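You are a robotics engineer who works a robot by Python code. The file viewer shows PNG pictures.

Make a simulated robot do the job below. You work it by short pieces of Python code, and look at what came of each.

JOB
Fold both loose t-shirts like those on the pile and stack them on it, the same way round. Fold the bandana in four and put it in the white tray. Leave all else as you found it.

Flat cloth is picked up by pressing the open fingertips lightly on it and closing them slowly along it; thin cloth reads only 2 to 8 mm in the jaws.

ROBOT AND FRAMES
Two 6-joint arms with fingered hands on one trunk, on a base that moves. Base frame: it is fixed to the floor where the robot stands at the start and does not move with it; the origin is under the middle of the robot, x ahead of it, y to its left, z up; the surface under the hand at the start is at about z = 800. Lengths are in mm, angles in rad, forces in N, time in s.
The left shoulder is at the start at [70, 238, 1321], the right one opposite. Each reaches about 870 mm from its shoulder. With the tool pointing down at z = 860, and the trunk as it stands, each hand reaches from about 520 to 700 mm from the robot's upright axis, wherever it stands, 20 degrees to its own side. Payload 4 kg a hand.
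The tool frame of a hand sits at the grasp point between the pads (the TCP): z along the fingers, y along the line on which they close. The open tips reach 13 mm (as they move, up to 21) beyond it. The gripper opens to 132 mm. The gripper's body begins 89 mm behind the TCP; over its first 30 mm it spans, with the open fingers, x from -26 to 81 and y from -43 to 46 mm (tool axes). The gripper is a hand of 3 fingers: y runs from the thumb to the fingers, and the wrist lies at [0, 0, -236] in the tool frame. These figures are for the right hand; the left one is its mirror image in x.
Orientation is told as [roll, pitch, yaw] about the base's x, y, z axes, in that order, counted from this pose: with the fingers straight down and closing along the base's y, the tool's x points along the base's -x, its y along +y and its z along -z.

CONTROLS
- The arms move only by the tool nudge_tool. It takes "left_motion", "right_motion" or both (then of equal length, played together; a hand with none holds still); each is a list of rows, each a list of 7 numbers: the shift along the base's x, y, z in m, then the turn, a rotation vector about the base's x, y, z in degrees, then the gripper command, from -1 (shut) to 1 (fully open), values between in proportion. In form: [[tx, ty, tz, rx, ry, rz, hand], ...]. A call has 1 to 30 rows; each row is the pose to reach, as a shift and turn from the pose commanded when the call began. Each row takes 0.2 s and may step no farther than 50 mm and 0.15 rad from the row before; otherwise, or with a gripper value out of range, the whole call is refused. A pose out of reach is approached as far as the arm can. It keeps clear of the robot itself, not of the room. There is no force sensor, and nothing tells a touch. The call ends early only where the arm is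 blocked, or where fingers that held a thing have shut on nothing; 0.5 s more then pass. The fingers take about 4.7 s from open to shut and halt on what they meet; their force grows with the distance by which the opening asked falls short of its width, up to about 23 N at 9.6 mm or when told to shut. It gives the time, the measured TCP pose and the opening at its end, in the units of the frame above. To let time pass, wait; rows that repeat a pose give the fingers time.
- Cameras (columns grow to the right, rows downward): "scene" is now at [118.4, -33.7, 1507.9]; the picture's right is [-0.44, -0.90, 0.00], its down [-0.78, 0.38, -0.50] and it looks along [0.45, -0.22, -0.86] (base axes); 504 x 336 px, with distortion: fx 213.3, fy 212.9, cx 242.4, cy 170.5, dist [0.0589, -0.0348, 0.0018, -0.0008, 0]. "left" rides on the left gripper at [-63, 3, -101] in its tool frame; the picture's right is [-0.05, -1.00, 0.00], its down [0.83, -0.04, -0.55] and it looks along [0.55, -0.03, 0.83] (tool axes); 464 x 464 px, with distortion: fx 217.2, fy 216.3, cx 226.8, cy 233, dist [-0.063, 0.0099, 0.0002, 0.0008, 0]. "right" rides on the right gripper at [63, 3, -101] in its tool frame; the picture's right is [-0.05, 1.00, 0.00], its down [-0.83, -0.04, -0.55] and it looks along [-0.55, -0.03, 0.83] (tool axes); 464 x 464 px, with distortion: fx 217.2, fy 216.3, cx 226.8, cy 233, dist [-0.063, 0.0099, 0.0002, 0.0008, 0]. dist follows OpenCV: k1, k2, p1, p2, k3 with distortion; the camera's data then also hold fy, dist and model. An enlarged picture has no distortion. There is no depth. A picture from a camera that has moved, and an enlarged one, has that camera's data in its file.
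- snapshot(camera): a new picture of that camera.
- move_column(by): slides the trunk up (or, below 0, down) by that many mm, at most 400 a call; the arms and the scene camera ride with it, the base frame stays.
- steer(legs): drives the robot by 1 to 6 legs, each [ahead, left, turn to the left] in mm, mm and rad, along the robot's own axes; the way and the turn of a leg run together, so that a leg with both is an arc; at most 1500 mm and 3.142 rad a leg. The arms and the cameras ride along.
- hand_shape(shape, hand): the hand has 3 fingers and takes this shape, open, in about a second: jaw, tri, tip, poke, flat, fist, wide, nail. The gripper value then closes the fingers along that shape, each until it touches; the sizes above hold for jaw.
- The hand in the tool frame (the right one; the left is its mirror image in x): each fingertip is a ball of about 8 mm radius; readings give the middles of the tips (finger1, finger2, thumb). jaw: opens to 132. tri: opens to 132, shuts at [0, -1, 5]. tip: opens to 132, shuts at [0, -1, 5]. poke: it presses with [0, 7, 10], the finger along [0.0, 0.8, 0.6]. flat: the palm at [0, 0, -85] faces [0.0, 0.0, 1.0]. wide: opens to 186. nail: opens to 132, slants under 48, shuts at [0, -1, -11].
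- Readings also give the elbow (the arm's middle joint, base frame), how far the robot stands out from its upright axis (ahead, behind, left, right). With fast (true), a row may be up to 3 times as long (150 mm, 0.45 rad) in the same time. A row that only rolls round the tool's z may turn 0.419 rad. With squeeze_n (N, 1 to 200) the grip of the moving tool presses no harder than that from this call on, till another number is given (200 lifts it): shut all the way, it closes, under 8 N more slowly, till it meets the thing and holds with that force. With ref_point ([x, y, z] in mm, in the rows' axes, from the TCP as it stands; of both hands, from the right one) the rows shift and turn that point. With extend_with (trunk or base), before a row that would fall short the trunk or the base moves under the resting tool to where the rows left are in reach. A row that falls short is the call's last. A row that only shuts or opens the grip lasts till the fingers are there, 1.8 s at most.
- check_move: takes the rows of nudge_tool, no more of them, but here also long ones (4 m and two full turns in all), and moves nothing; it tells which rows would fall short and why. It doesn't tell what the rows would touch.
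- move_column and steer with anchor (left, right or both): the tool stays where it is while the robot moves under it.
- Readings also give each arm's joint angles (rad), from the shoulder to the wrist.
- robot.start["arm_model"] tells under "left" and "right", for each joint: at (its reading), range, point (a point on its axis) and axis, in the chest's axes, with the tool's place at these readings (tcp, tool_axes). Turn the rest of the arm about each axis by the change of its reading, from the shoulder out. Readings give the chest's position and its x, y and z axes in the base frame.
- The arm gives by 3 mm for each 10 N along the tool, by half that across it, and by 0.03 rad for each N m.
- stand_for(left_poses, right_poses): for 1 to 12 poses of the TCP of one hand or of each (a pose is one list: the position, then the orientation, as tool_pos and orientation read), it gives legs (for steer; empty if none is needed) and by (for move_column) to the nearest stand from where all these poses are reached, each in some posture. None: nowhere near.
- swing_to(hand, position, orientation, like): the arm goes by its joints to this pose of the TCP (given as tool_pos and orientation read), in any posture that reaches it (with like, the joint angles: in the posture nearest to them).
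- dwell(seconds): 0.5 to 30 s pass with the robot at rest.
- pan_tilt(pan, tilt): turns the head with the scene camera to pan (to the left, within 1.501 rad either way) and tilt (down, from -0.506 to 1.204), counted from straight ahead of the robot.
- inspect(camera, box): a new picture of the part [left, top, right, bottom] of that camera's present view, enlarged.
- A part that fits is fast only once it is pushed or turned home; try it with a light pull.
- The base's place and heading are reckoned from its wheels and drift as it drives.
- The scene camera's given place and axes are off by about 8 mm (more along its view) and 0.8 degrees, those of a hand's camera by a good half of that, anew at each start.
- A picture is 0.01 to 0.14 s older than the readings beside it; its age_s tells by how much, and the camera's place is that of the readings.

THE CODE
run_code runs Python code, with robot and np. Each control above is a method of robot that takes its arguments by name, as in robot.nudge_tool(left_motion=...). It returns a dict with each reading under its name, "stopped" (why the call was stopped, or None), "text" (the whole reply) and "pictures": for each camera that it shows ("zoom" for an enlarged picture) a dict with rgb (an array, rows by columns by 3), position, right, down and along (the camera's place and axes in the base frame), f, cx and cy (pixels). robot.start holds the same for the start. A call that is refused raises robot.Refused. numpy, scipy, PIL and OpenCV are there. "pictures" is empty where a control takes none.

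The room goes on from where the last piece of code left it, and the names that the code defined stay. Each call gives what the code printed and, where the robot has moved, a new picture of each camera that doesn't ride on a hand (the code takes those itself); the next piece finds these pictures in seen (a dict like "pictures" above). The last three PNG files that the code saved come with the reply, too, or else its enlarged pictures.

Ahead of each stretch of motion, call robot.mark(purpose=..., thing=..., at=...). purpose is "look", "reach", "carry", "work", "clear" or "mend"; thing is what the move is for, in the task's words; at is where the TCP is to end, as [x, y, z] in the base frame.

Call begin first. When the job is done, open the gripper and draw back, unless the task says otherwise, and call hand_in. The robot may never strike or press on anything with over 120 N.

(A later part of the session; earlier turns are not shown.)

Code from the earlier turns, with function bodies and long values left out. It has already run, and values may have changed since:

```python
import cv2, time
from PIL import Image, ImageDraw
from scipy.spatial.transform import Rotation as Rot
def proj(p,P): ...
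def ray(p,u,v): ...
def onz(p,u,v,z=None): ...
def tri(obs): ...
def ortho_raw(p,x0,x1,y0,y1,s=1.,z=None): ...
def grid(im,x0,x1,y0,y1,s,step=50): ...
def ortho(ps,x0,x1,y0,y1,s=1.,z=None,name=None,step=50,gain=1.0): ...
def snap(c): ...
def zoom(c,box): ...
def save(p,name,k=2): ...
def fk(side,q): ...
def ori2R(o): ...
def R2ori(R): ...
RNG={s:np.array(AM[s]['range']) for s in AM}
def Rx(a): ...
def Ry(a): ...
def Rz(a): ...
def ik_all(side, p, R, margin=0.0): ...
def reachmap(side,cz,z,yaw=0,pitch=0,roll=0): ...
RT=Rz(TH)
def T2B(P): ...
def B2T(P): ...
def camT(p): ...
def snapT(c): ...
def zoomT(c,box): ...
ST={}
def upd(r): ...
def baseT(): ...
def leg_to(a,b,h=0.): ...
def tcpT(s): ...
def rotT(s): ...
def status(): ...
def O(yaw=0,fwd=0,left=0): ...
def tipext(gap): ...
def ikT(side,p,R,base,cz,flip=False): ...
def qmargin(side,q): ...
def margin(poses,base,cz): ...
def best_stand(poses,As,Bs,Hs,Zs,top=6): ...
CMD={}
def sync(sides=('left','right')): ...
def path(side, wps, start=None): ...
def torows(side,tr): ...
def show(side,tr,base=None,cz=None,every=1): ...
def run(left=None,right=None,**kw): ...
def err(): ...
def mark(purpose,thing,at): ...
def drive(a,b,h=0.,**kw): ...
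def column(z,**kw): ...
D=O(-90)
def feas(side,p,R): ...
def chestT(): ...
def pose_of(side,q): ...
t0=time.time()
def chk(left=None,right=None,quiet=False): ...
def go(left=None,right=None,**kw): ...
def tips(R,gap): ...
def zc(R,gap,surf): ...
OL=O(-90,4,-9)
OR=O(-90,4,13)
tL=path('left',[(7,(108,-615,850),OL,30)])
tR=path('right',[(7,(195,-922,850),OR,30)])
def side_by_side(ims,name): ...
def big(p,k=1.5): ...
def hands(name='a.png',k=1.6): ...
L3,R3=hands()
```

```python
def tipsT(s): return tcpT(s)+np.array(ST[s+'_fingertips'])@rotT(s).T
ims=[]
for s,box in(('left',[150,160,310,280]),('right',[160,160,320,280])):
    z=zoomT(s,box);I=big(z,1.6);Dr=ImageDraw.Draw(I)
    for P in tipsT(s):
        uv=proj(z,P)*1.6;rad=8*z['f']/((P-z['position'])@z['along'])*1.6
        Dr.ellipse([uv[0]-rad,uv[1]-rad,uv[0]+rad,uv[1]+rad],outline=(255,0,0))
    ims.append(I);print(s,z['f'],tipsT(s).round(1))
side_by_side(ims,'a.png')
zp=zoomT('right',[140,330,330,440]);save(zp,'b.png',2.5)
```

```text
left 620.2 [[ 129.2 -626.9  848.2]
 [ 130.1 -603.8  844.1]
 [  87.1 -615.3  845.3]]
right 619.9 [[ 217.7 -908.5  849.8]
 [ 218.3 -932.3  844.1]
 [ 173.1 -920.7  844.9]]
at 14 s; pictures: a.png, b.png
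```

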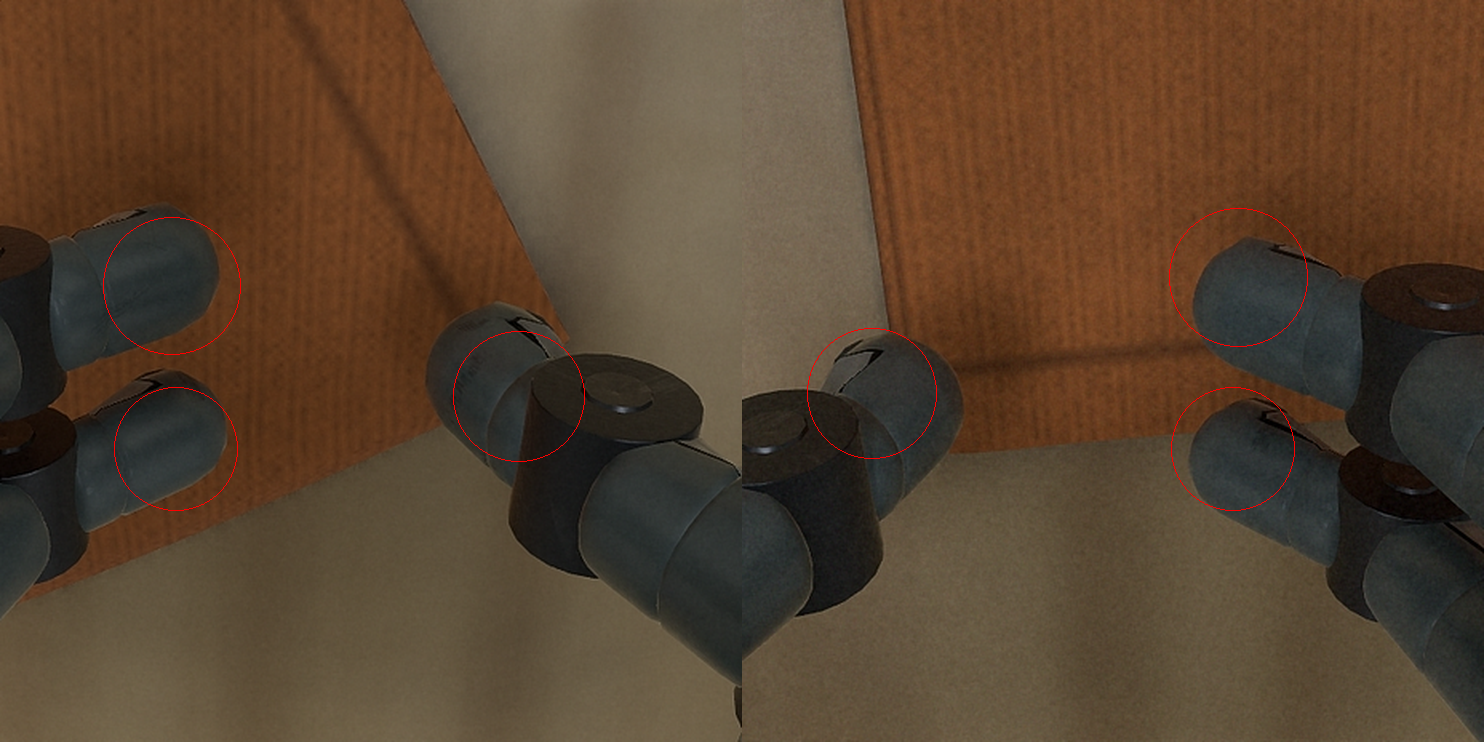

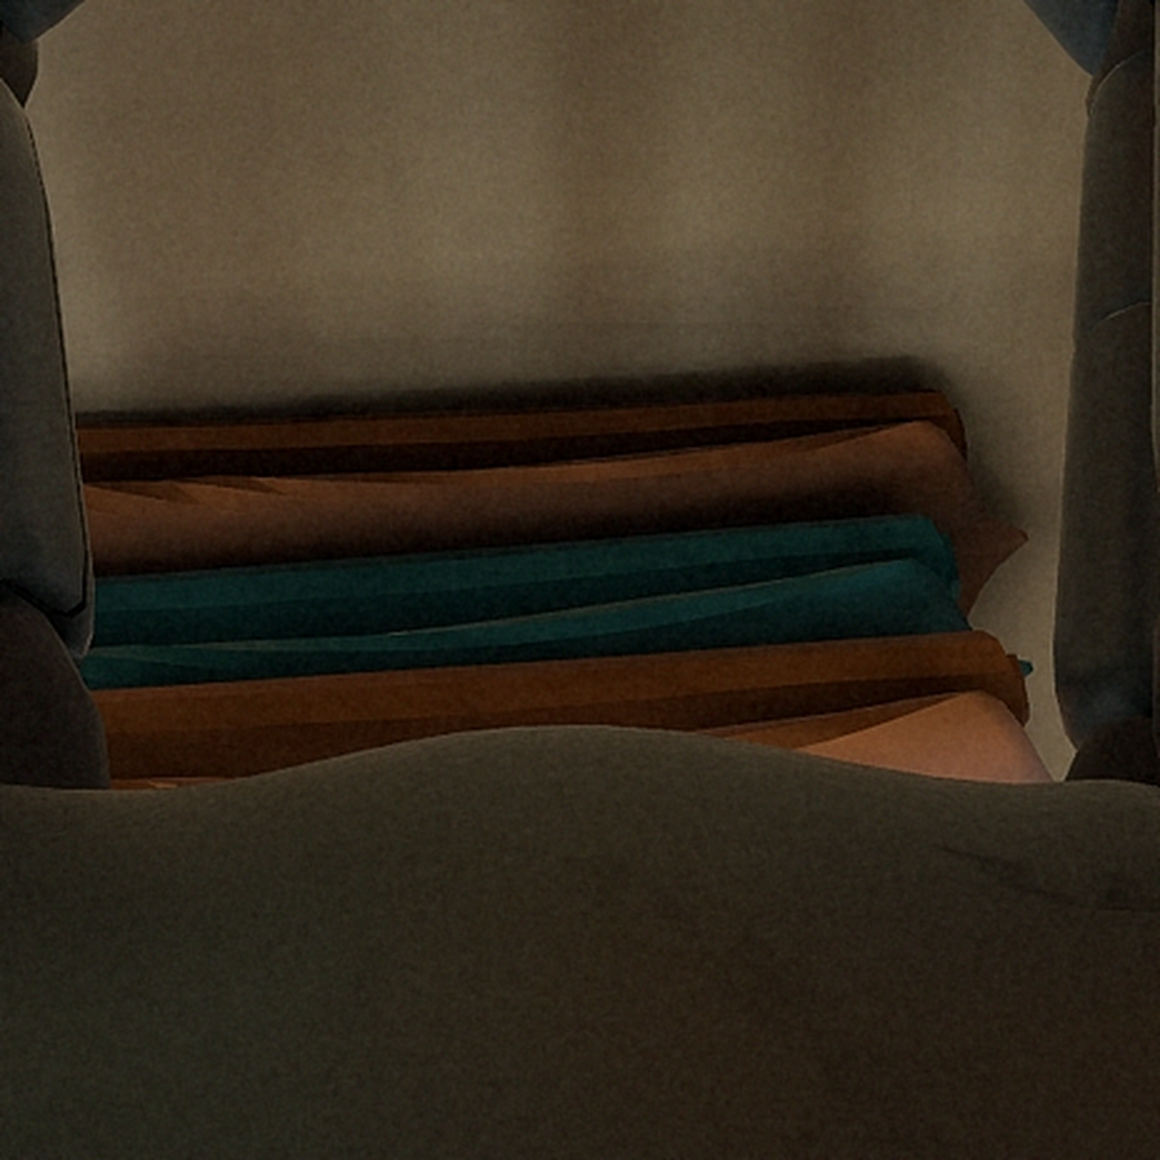

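```python
CAMFIX={'left':(2.4,2.3),'right':(-2.7,-1.9),'scene':(0,0)}
def fixcam(c,q):
    a,b=CAMFIX[c];q['position']=q['position']+a*q['right']+b*q['down'];return q
def snapT(c): return fixcam(c,camT(snap(c)))
def zoomT(c,box): return fixcam(c,camT(zoom(c,box)))
tL=path('left',[(3,(107,-615,821),OL,30),(2,(107,-615,813.5),OL,30)]);tR=path('right',[(3,(196,-922,821),OR,30),(2,(196,-922,813.5),OR,30)])
go(tL,tR);status();err();print(tipsT('left').round(1),tipsT('right').round(1))
L4,R4=hands()
```

```text
t 15.9 stopped None base [-2.03478e+02 -7.84160e+02  7.00000e-03] chest z 1405.5
  left [ 106.8 -615.5  816.3] [  3.8  -9.  -90. ] gap 30.2 q [-0.37, -0.12, 0.0, 1.88, 0.04, -1.45, -0.05]
  right [ 195.5 -921.9  816.6] [  3.8  12.9 -89.9] gap 31.0 q [-0.09, -0.15, 0.0, 1.63, 0.08, -1.47, -0.02]
  left meas-cmd [-0.2 -0.5  2.8] tips [[-11.9, 22.9, 5.1], [13.0, 23.7, 5.3], [-0.1, -23.0, 3.8]] gap 30.2
  right meas-cmd [-0.5  0.1  3.1] tips [[12.5, 22.9, 5.2], [-11.8, 22.1, 4.6], [0.4, -24.3, 4.1]] gap 31.0
[[ 130.  -627.8  814.6]
 [ 130.8 -603.2  810.6]
 [  84.1 -616.4  811.1]] [[ 218.7 -908.9  815.8]
 [ 217.9 -932.7  810.9]
 [ 171.5 -920.3  811.1]]
at 16 s; pictures: scene, a.png
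```

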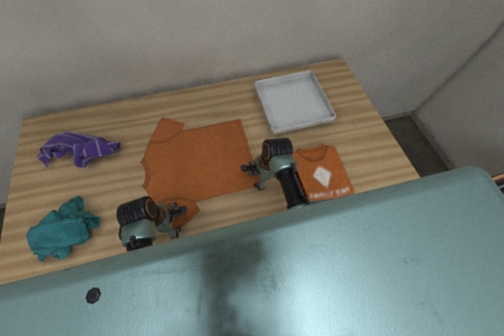

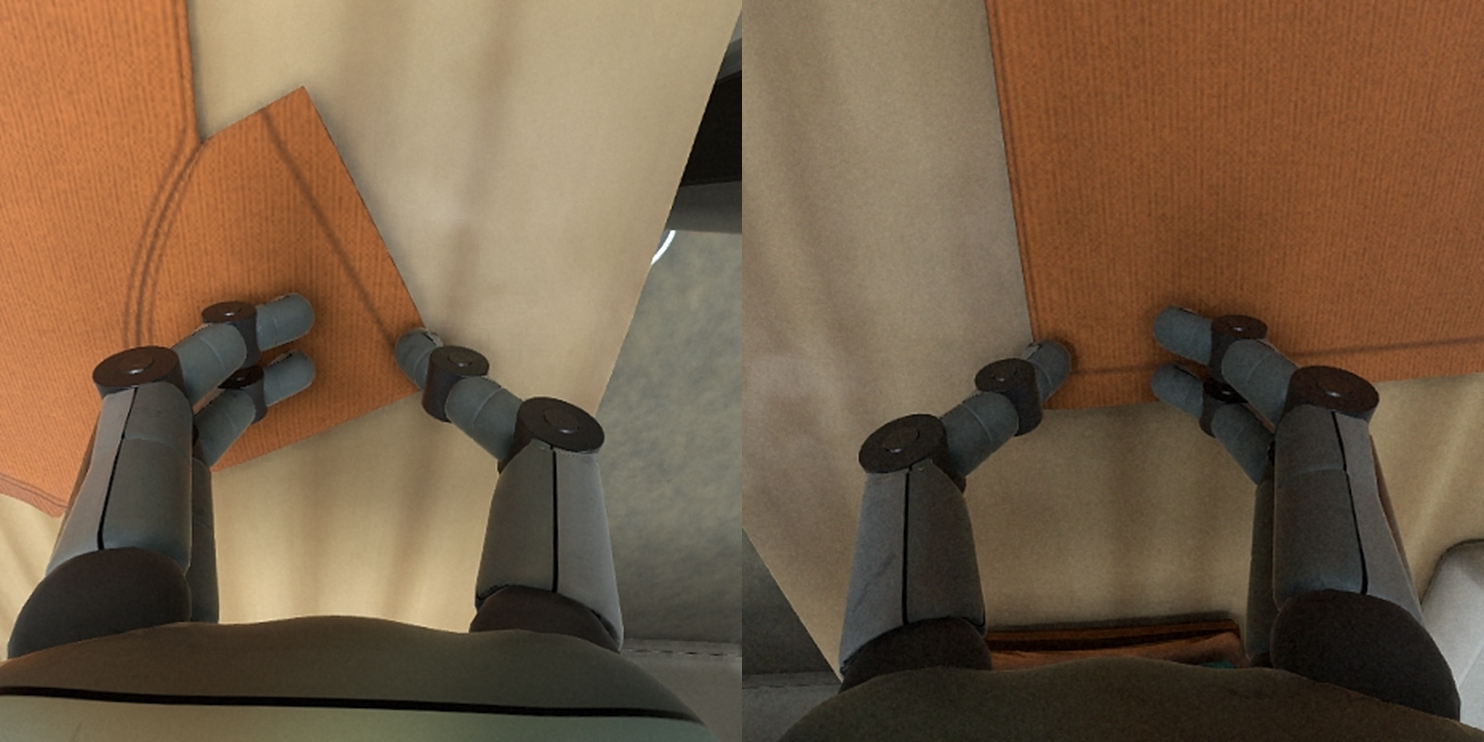

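```python
tL=path('left',[(7,(107,-615,814.3),OL,0),(2,None,None,0)]);tR=path('right',[(7,(196,-922,814.3),OR,0),(2,None,None,0)])
go(tL,tR);status();err()
L4,R4=hands()
side_by_side([big(zoomT('left',[130,130,330,330]),1.6),big(zoomT('right',[130,130,330,330]),1.6)],'b.png')
```

```text
t 19.4 stopped None base [-2.03380e+02 -7.84137e+02  7.00000e-03] chest z 1405.3
  left [ 106.7 -615.2  814.6] [  3.9  -8.9 -90. ] gap 6.8 q [-0.37, -0.13, 0.0, 1.88, 0.04, -1.44, -0.05]
  right [ 196.4 -921.9  816.1] [  3.9  12.8 -89.9] gap 4.3 q [-0.09, -0.15, 0.0, 1.63, 0.08, -1.47, -0.02]
  left meas-cmd [-0.3 -0.2  0.3] tips [[-11.6, 6.1, 2.9], [12.7, 6.3, 3.0], [-0.5, -5.2, 1.0]] gap 6.8
  right meas-cmd [0.4 0.1 1.8] tips [[11.8, 5.9, 2.8], [-12.4, 8.2, 4.0], [0.6, -4.8, 1.5]] gap 4.3
at 19 s; pictures: scene, a.png, b.png
```

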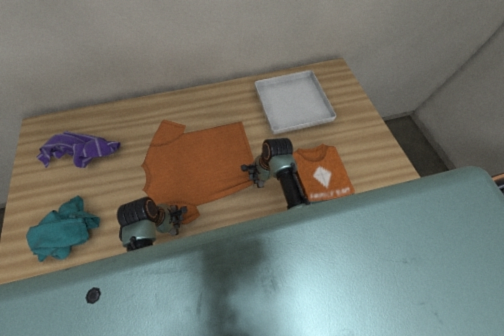

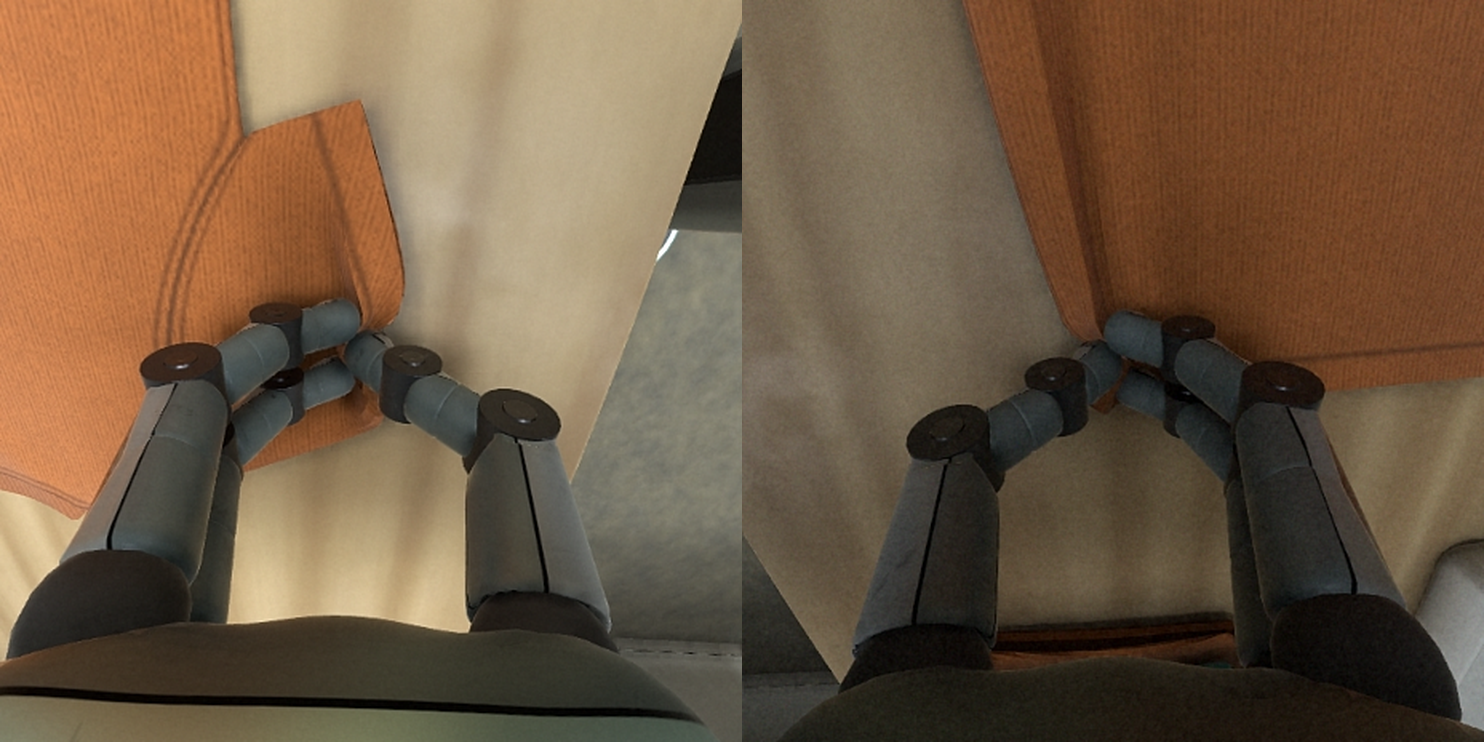

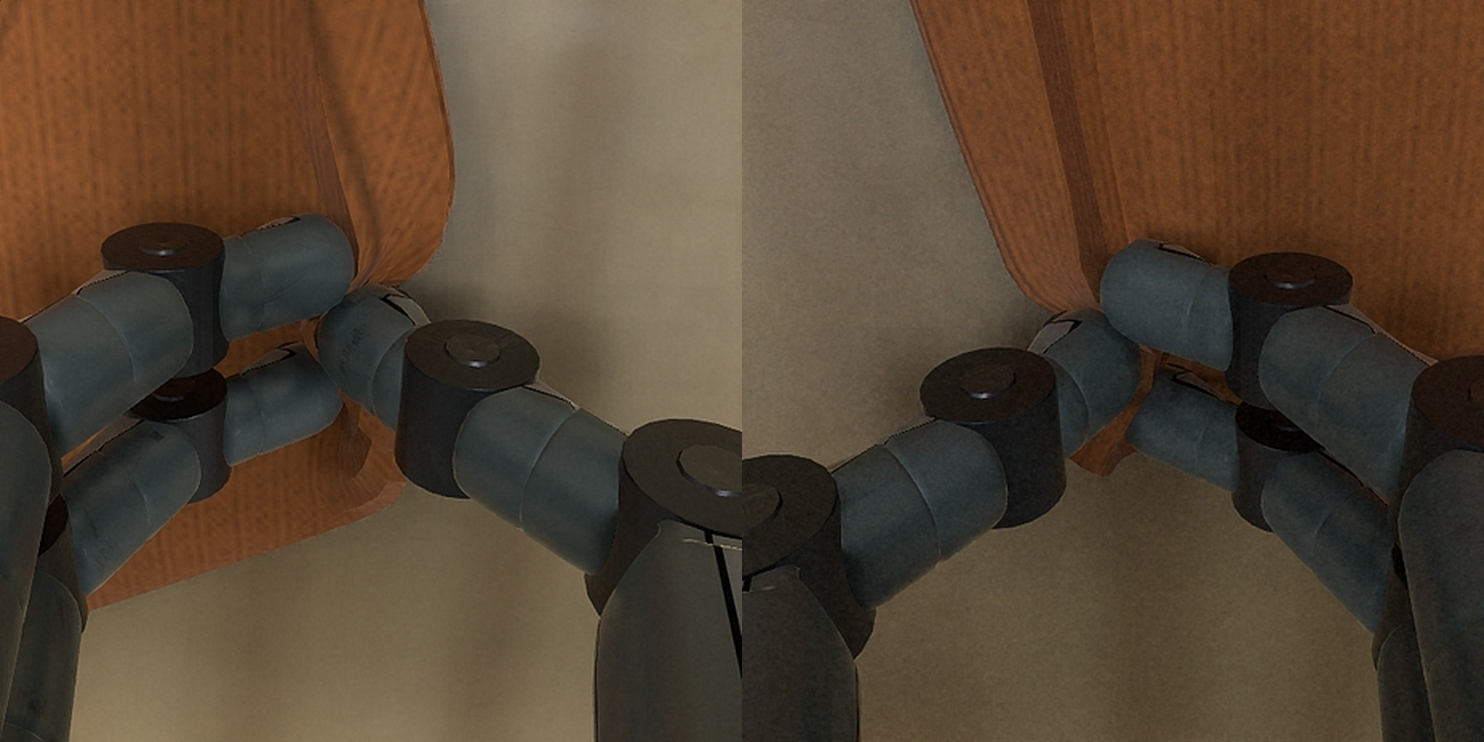

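```python
def scene_zoom(x0,x1,y0,y1,z=803,S=None,tiles=1):
    S=S or snapT('scene')
    xs=np.linspace(x0,x1,tiles+1);ys=np.linspace(y0,y1,tiles+1);out=[S]
    for i in range(tiles):
        for j in range(tiles):
            uv=proj(S,np.array([[x,y,z] for x in xs[i:i+2] for y in ys[j:j+2]]))
            lo=np.clip(np.nanmin(uv,0)-3,0,[500,332]);hi=np.clip(np.nanmax(uv,0)+3,4,[503,335])
            if (hi-lo).min()>6: out.append(zoomT('scene',[lo[0],lo[1],hi[0],hi[1]]))
    return out
def top(x0,x1,y0,y1,name='a.png',z=803,s=None,tiles=2,step=50,gain=1.15):
    s=s or min(1400/(y1-y0),1000/(x1-x0),3)
    ps=scene_zoom(x0,x1,y0,y1,z,tiles=tiles)
    # even out exposure between the tiles
    base,_=ortho_raw(ps[0],x0,x1,y0,y1,s,z);out=base.astype(float)
    for p in ps[1:]:
        im,m=ortho_raw(p,x0,x1,y0,y1,s,z);mm=m&(base.sum(-1)>0)
        if mm.sum()>50: out[m]=im[m]*(base[mm].mean(0)/np.maximum(im[mm].mean(0),1))
    I=grid(np.clip(out*gain,0,255).astype(np.uint8),x0,x1,y0,y1,s,step);I.save(name);return ps
P=top(40,640,-1020,-420)
```

```text
at 19 s; pictures: a.png
```

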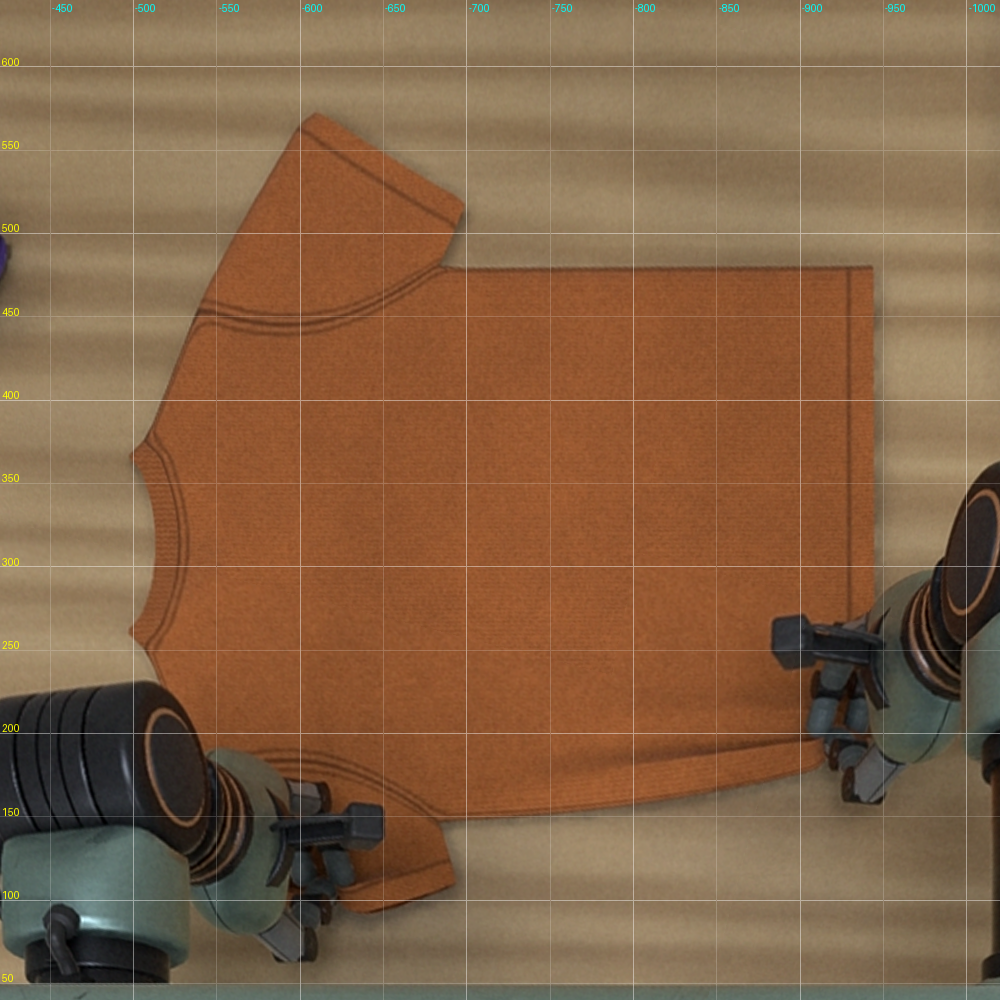

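```python
mark('work','orange t-shirt, fold near side in',(224,-615,922))
OL2=O(-90,2,-10);OR2=O(-90,2,14)
tL=path('left',[(3,(116,-615,856),OL2,0),(3,(160,-615,903),OL2,0),(3,(224,-615,920),OL2,0)])
tR=path('right',[(3,(196,-922,832),OR2,0),(3,(206,-922,848),OR2,0),(3,(224,-922,856),OR2,0)])
go(tL,tR);status();err()
L5,R5=hands('b.png');P=top(40,640,-1020,-420)
```

```text
t 21.8 stopped None base [-2.03380e+02 -7.84137e+02  9.00000e-03] chest z 1405.3
  left [ 224.  -616.3  920. ] [  1.8 -10.1 -90.1] gap 4.3 q [0.03, -0.1, 0.0, 1.85, 0.07, -1.84, 0.02]
  right [ 223.9 -922.3  856.7] [  2.   13.5 -90.3] gap 4.0 q [0.0, -0.14, 0.0, 1.66, 0.09, -1.62, 0.01]
  left meas-cmd [-0.  -1.3  0. ] tips [[-12.0, 6.5, 3.7], [12.7, 6.3, 3.0], [-0.5, -5.2, 1.0]] gap 4.3
  right meas-cmd [-0.1 -0.3  0.7] tips [[11.8, 5.9, 2.8], [-12.1, 7.7, 3.6], [0.6, -4.8, 1.5]] gap 4.0
at 22 s; pictures: scene, b.png, a.png
```

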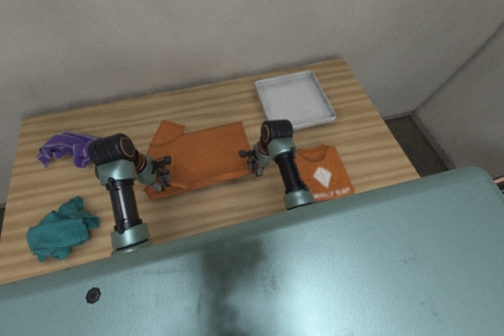

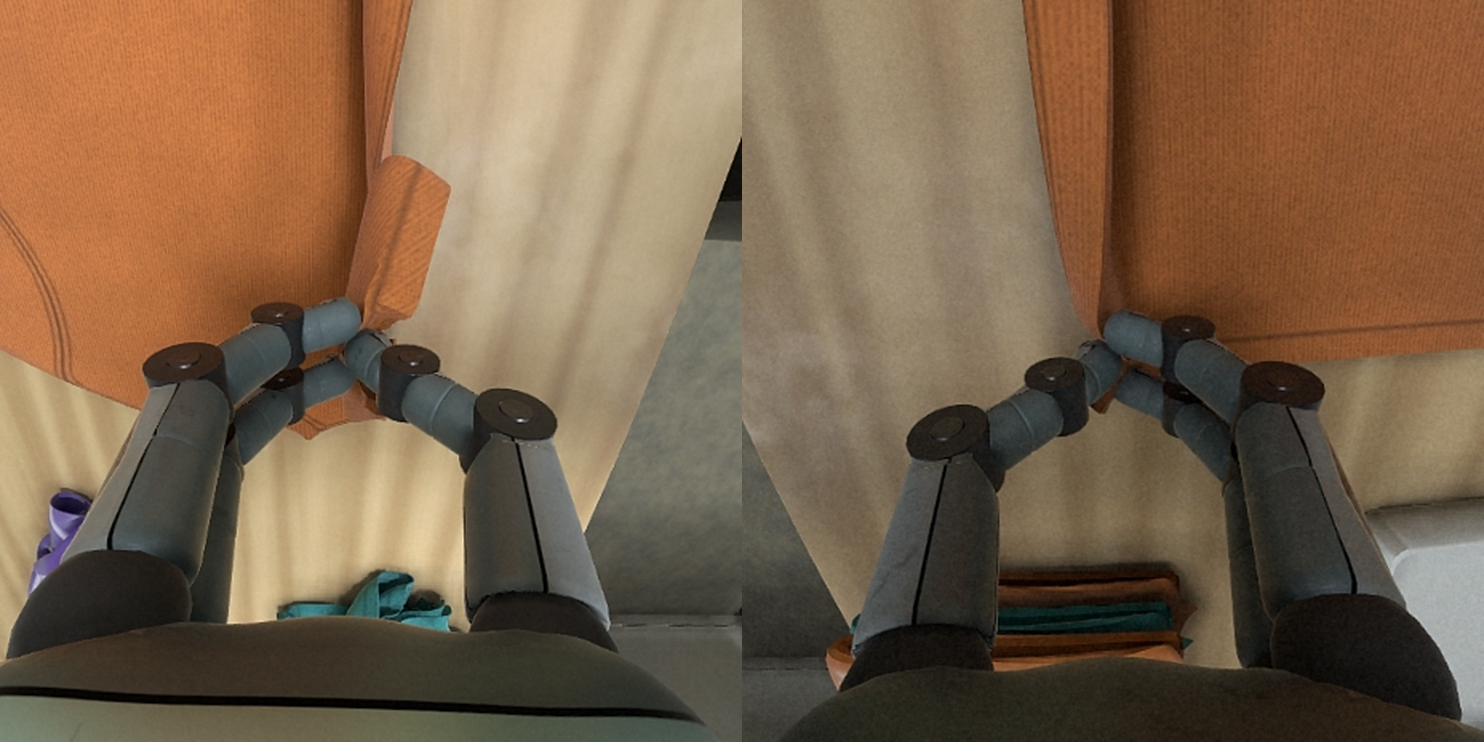

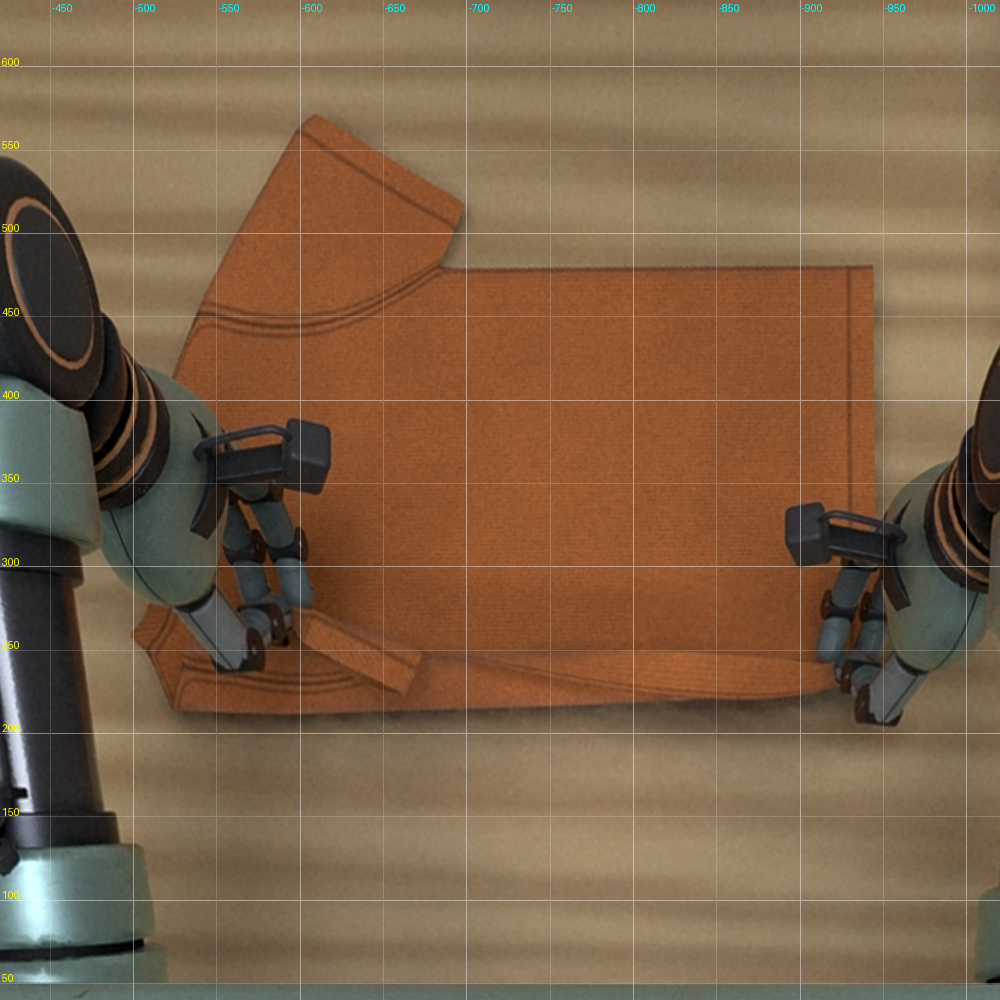

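```python
mark('work','orange t-shirt, fold near side in',(335,-615,828))
OL3=O(-90,-8,-10);OR3=O(-90,-10,14)
tL=path('left',[(3,(282,-615,900),O(-90,-2,-10),0),(3,(321,-615,858),O(-90,-6,-10),0),(3,(335,-615,828),OL3,0),(6,(350,-615,828),OL3,30)])
tR=path('right',[(3,(238,-922,852),O(-90,-3,14),0),(3,(249,-922,842),O(-90,-7,14),0),(3,(254,-922,832),OR3,0),(6,(270,-922,832),OR3,30)])
show('left',tL,every=0);show('right',tR,every=0)
go(tL,tR);status();err()
L5,R5=hands('b.png');P=top(40,640,-1020,-420)
```

```text
left min margin 0.065 at 0 of 15
right min margin 0.054 at 0 of 15
t 26.3 stopped None base [-2.03380e+02 -7.84137e+02  7.00000e-03] chest z 1405.3
  left [ 350.  -615.6  827.6] [ -8.1 -10.3 -90.1] gap 29.2 q [0.65, -0.04, 0.0, 0.66, 0.15, -1.45, -0.01]
  right [ 270.1 -921.7  832.2] [-10.1  13.6 -89.9] gap 29.2 q [0.33, -0.1, 0.0, 1.17, 0.15, -1.66, 0.02]
  left meas-cmd [-0.  -0.6 -0.4] tips [[-12.1, 22.9, 4.8], [12.7, 23.1, 5.2], [0.1, -25.2, 4.0]] gap 29.2
  right meas-cmd [0.1 0.3 0.2] tips [[12.4, 22.9, 4.4], [-11.6, 22.8, 4.5], [0.6, -24.2, 3.9]] gap 29.2
at 26 s; pictures: scene, b.png, a.png
```

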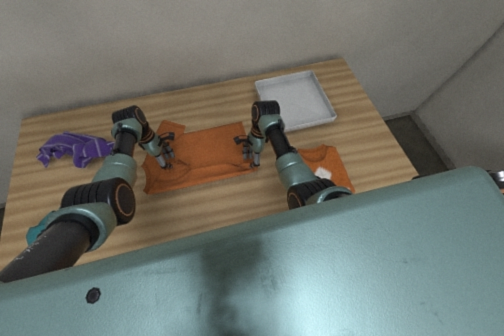

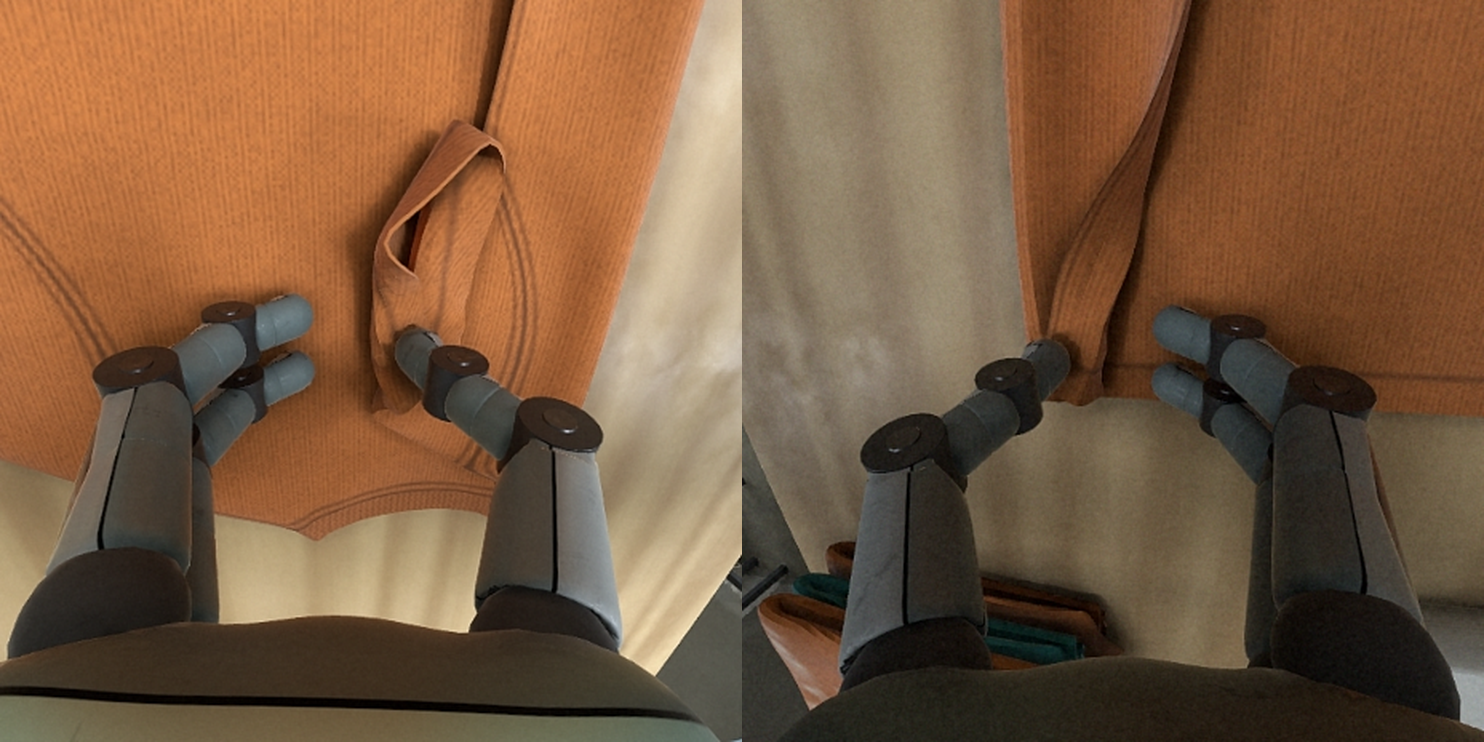

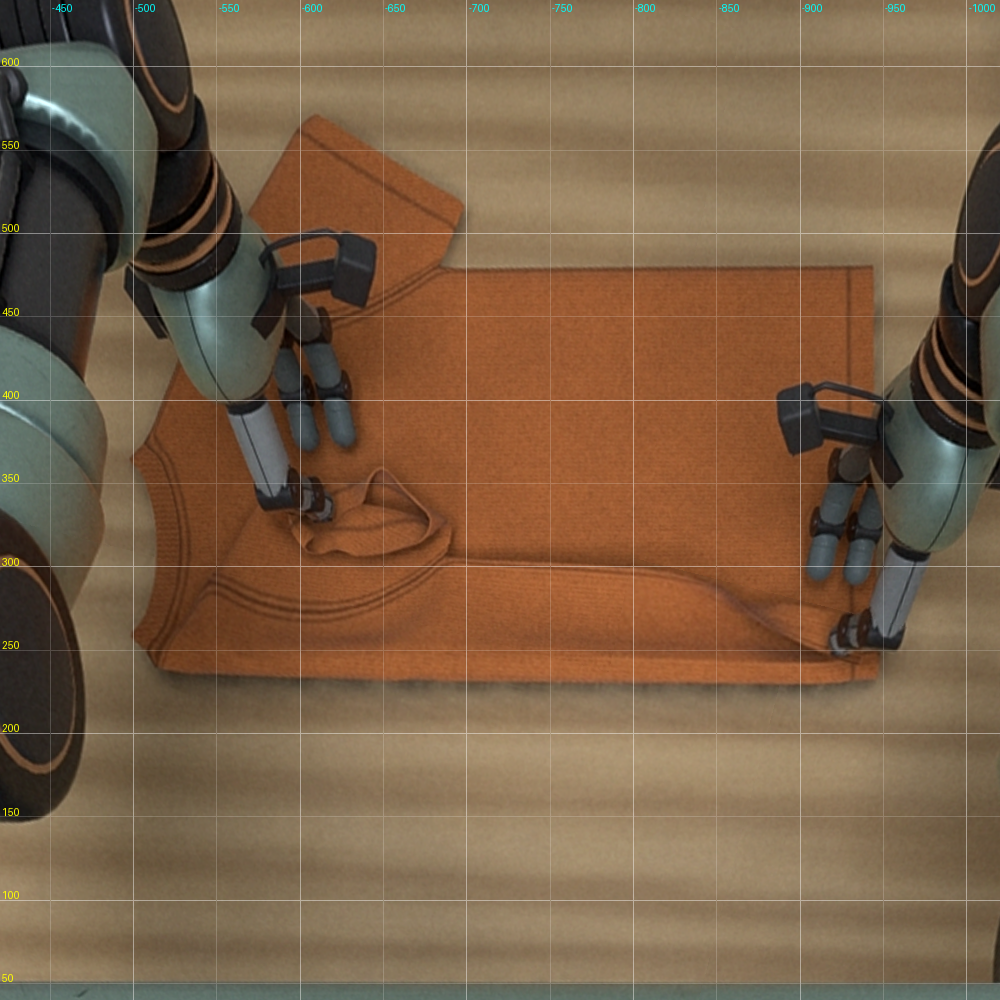

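```python
side_by_side([big(zoomT('left',[170,60,390,300]),1.6),big(zoomT('right',[110,90,320,300]),1.6)],'b.png')
S=snapT('scene')
def zat(c,P,w,S=None):
    S=S or snapT(c);uv=proj(S,np.array(P,float));k=w*S['f']/((np.array(P)-S['position'])@S['along'])/2
    h,wd=S['rgb'].shape[:2];ar=h/wd
    return zoomT(c,[max(uv[0]-k,0),max(uv[1]-k*ar,0),min(uv[0]+k,wd-1),min(uv[1]+k*ar,h-1)])
side_by_side([big(zat('scene',(310,-630,815),260),1.45),big(zat('scene',(260,-890,815),260),1.45)],'a.png')
print(tipsT('left').round(),tipsT('right').round())
```

```text
[[ 372. -629.  822.]
 [ 372. -605.  817.]
 [ 324. -616.  827.]] [[ 292. -908.  827.]
 [ 292. -931.  821.]
 [ 246. -921.  833.]]
at 26 s; pictures: b.png, a.png
```

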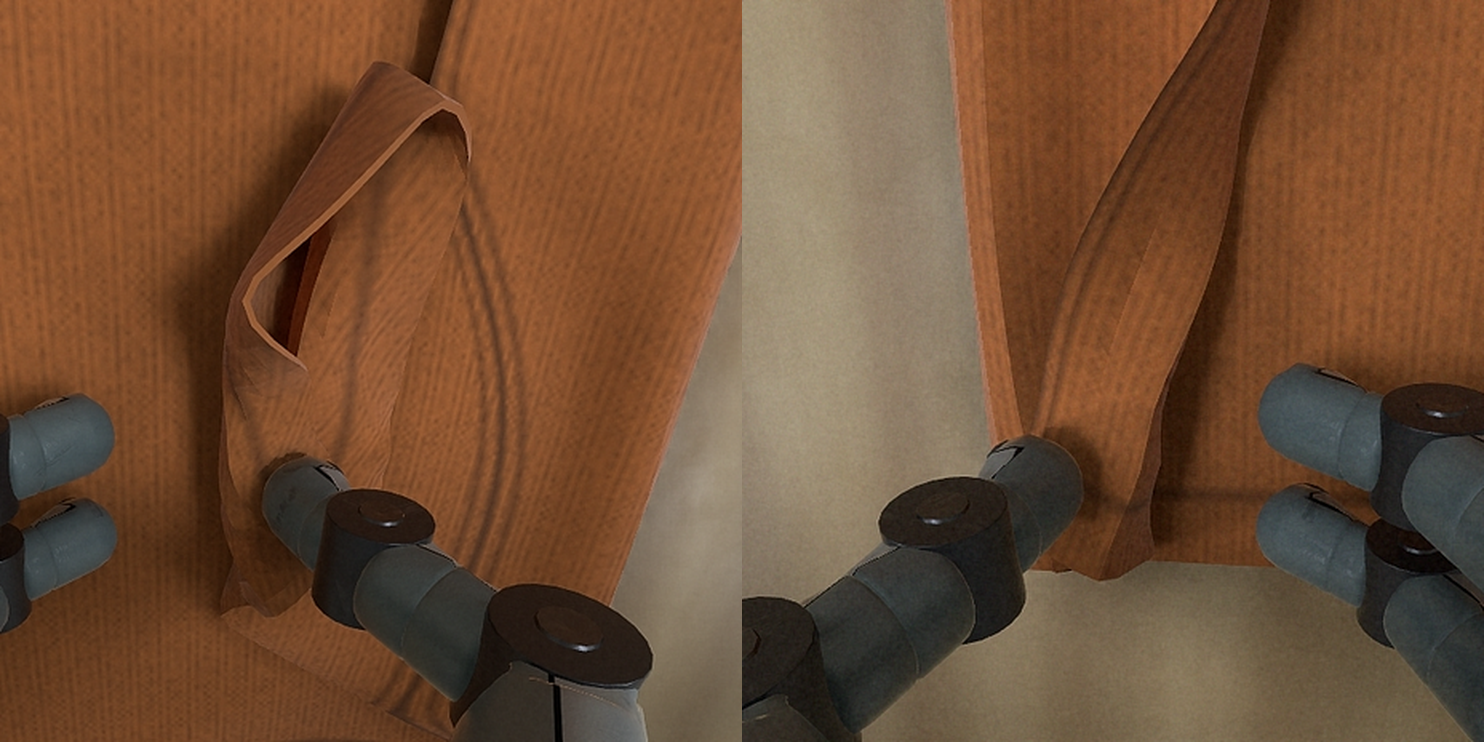

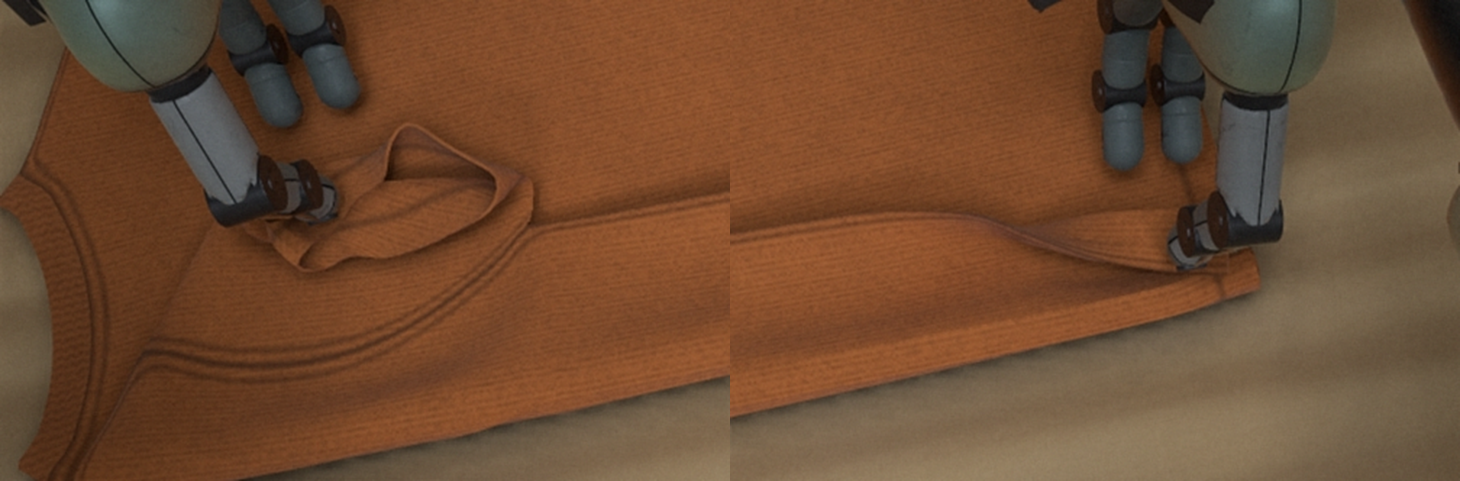

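```python
def bytip(i,P,R,gap): return np.array(P,float)-tips(R,gap)[i]
mark('work','orange t-shirt, smooth the folded side',(420,-615,850))
A=O(-90,6,-10);A2=O(-90,14,-10);B=O(-90,4,14);B2=O(-90,14,14)
tL=path('left',[(3,bytip(2,(326,-616,821),A,30),A,30),(4,bytip(2,(365,-616,820),A2,30),A2,30),(3,bytip(2,(400,-616,822),A2,30),A2,30),(3,bytip(2,(425,-612,870),A2,30),O(-90,18,-10),30)])
tR=path('right',[(3,bytip(2,(252,-921,826),B,30),B,30),(4,bytip(2,(285,-921,820),B2,30),B2,30),(3,bytip(2,(315,-921,821),B2,30),B2,30),(3,bytip(2,(345,-921,870),B2,30),B2,30)])
show('left',tL,every=0);show('right',tR,every=0)
go(tL,tR);status();err()
L5,R5=hands('b.png');P=top(40,640,-1020,-420)
```

```text
left min margin 0.106 at 3 of 13
right min margin 0.069 at 6 of 13
t 29.4 stopped None base [-2.03380e+02 -7.84137e+02  7.00000e-03] chest z 1405.3
  left [ 446.8 -610.8  879.8] [ 17.9 -10.  -90. ] gap 29.2 q [0.55, -0.05, 0.0, 0.98, 0.13, -1.2, 0.02]
  right [ 366.7 -922.7  879.4] [ 13.6  14.  -90.2] gap 29.2 q [0.31, -0.1, 0.0, 1.33, 0.13, -1.4, 0.04]
  left meas-cmd [-0.5 -0.5  0.3] tips [[-12.1, 22.9, 4.8], [12.7, 23.1, 5.2], [0.1, -25.2, 4.0]] gap 29.2
  right meas-cmd [-0.6  0.7  0. ] tips [[12.4, 22.9, 4.4], [-11.6, 22.8, 4.5], [0.6, -24.2, 3.9]] gap 29.2
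at 29 s; pictures: scene, b.png, a.png
```

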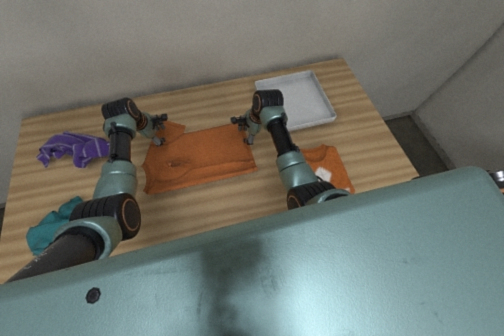

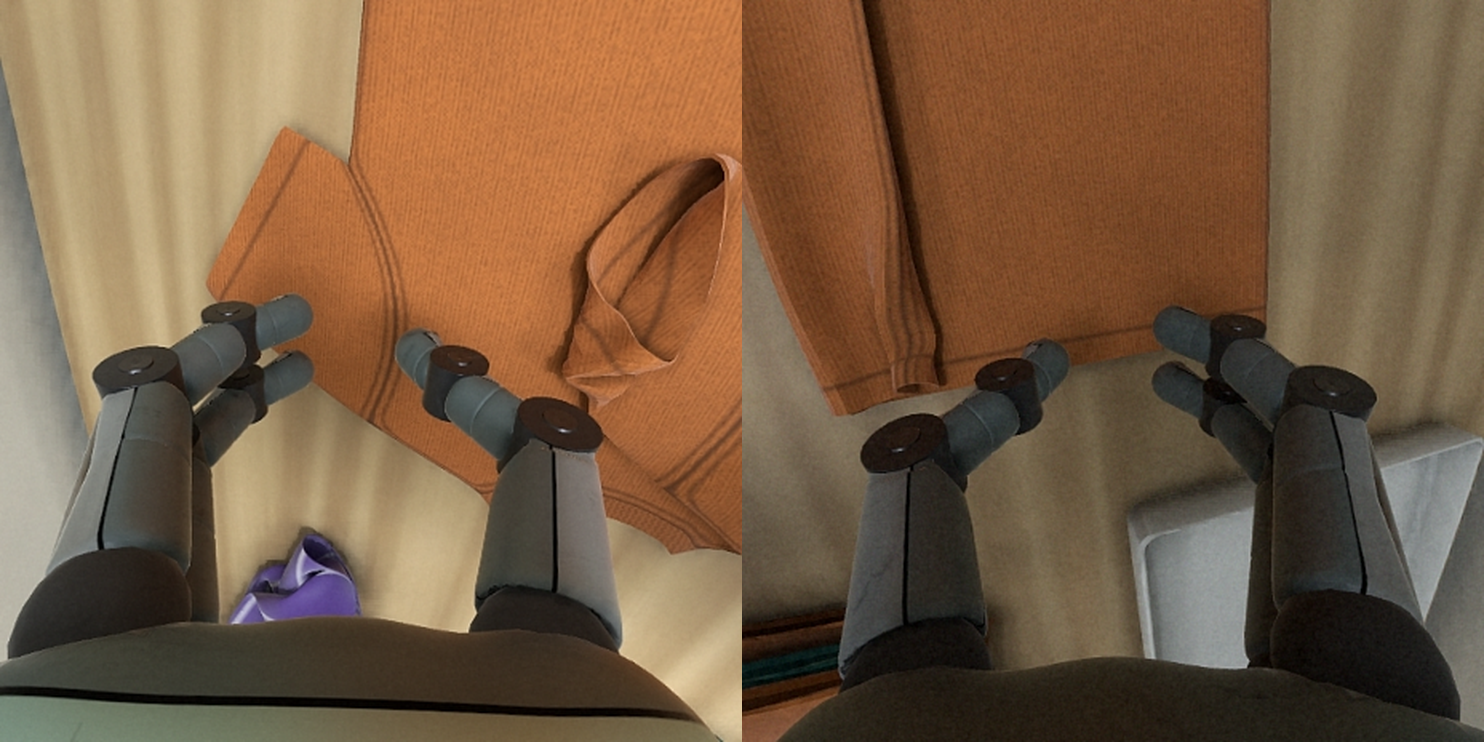

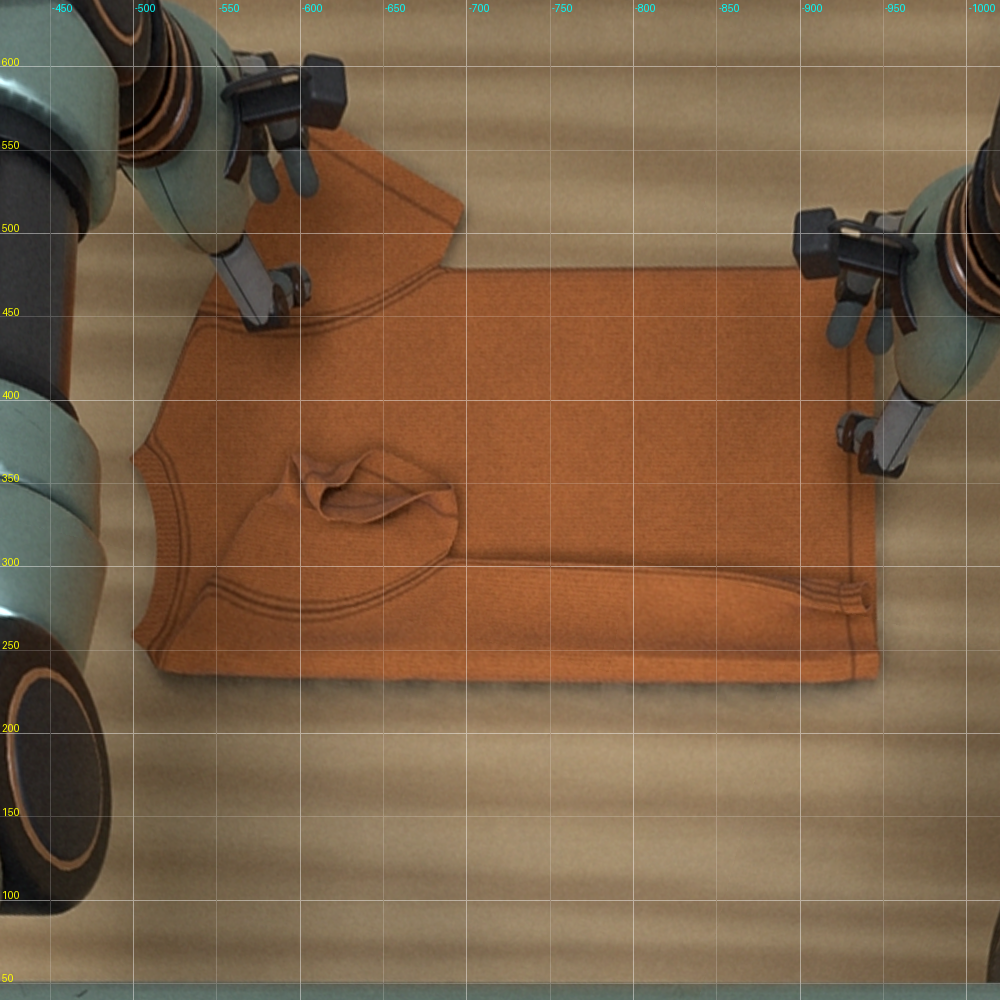

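```python
poses=[('left',(538,-612,814),O(-90,4,-8)),('left',(520,-612,860),O(-90,8,-8)),('left',(414,-612,915),O(-90,12,-12)),('left',(315,-612,828),O(-90,10,-12)),('left',(240,-612,822),O(-90,-8,-14)),
('right',(455,-922,814),O(-90,4,10)),('right',(414,-922,856),O(-90,8,12)),('right',(388,-922,830),O(-90,10,12)),('right',(330,-922,822),O(-90,-8,14))]
print(best_stand(poses,[-110,-90,-70,-50,-30],[-784,-770],[0],[1320,1350,1380,1405],10))
print(best_stand(poses,[-110,-90,-70,-50,-30],[-784,-770],[0],[1405],10))
A2=O(-90,14,-10)
mark('work','orange t-shirt, smooth the cuff',(440,-615,860))
tL=path('left',[(4,bytip(2,(310,-626,850),A2,20),A2,20),(3,bytip(2,(306,-626,818),A2,20),A2,20),(4,bytip(2,(360,-622,817.5),A2,20),A2,20),(3,bytip(2,(402,-616,818.5),A2,20),A2,20),(3,bytip(2,(425,-612,870),A2,20),O(-90,16,-10),20)])
show('left',tL,every=0)
go(tL);
L5,R5=hands('b.png');P=top(140,600,-1000,-440)
```

```text
[(np.float64(0.051), -50, -770, 0, 1405), (np.float64(0.047), -70, -770, 0, 1380), (np.float64(0.042), -30, -770, 0, 1405), (np.float64(0.042), -90, -770, 0, 1350), (np.float64(0.039), -50, -770, 0, 1380), (np.float64(0.038), -110, -770, 0, 1320), (np.float64(0.032), -70, -770, 0, 1350), (np.float64(0.03), -30, -770, 0, 1380), (np.float64(0.027), -90, -770, 0, 1320), (np.float64(0.021), -50, -770, 0, 1350)]
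[(np.float64(0.051), -50, -770, 0, 1405), (np.float64(0.042), -30, -770, 0, 1405), (np.float64(0.015), -50, -784, 0, 1405), (np.float64(0.009), -70, -784, 0, 1405), (np.float64(0.005), -30, -784, 0, 1405), (np.float64(-0.012), -70, -770, 0, 1405), (-1.0, -90, -770, 0, 1405), (-1.0, -90, -784, 0, 1405), (-1.0, -110, -770, 0, 1405), (-1.0, -110, -784, 0, 1405)]
left min margin 0.065 at 3 of 17
at 33 s; pictures: scene, b.png, a.png
```

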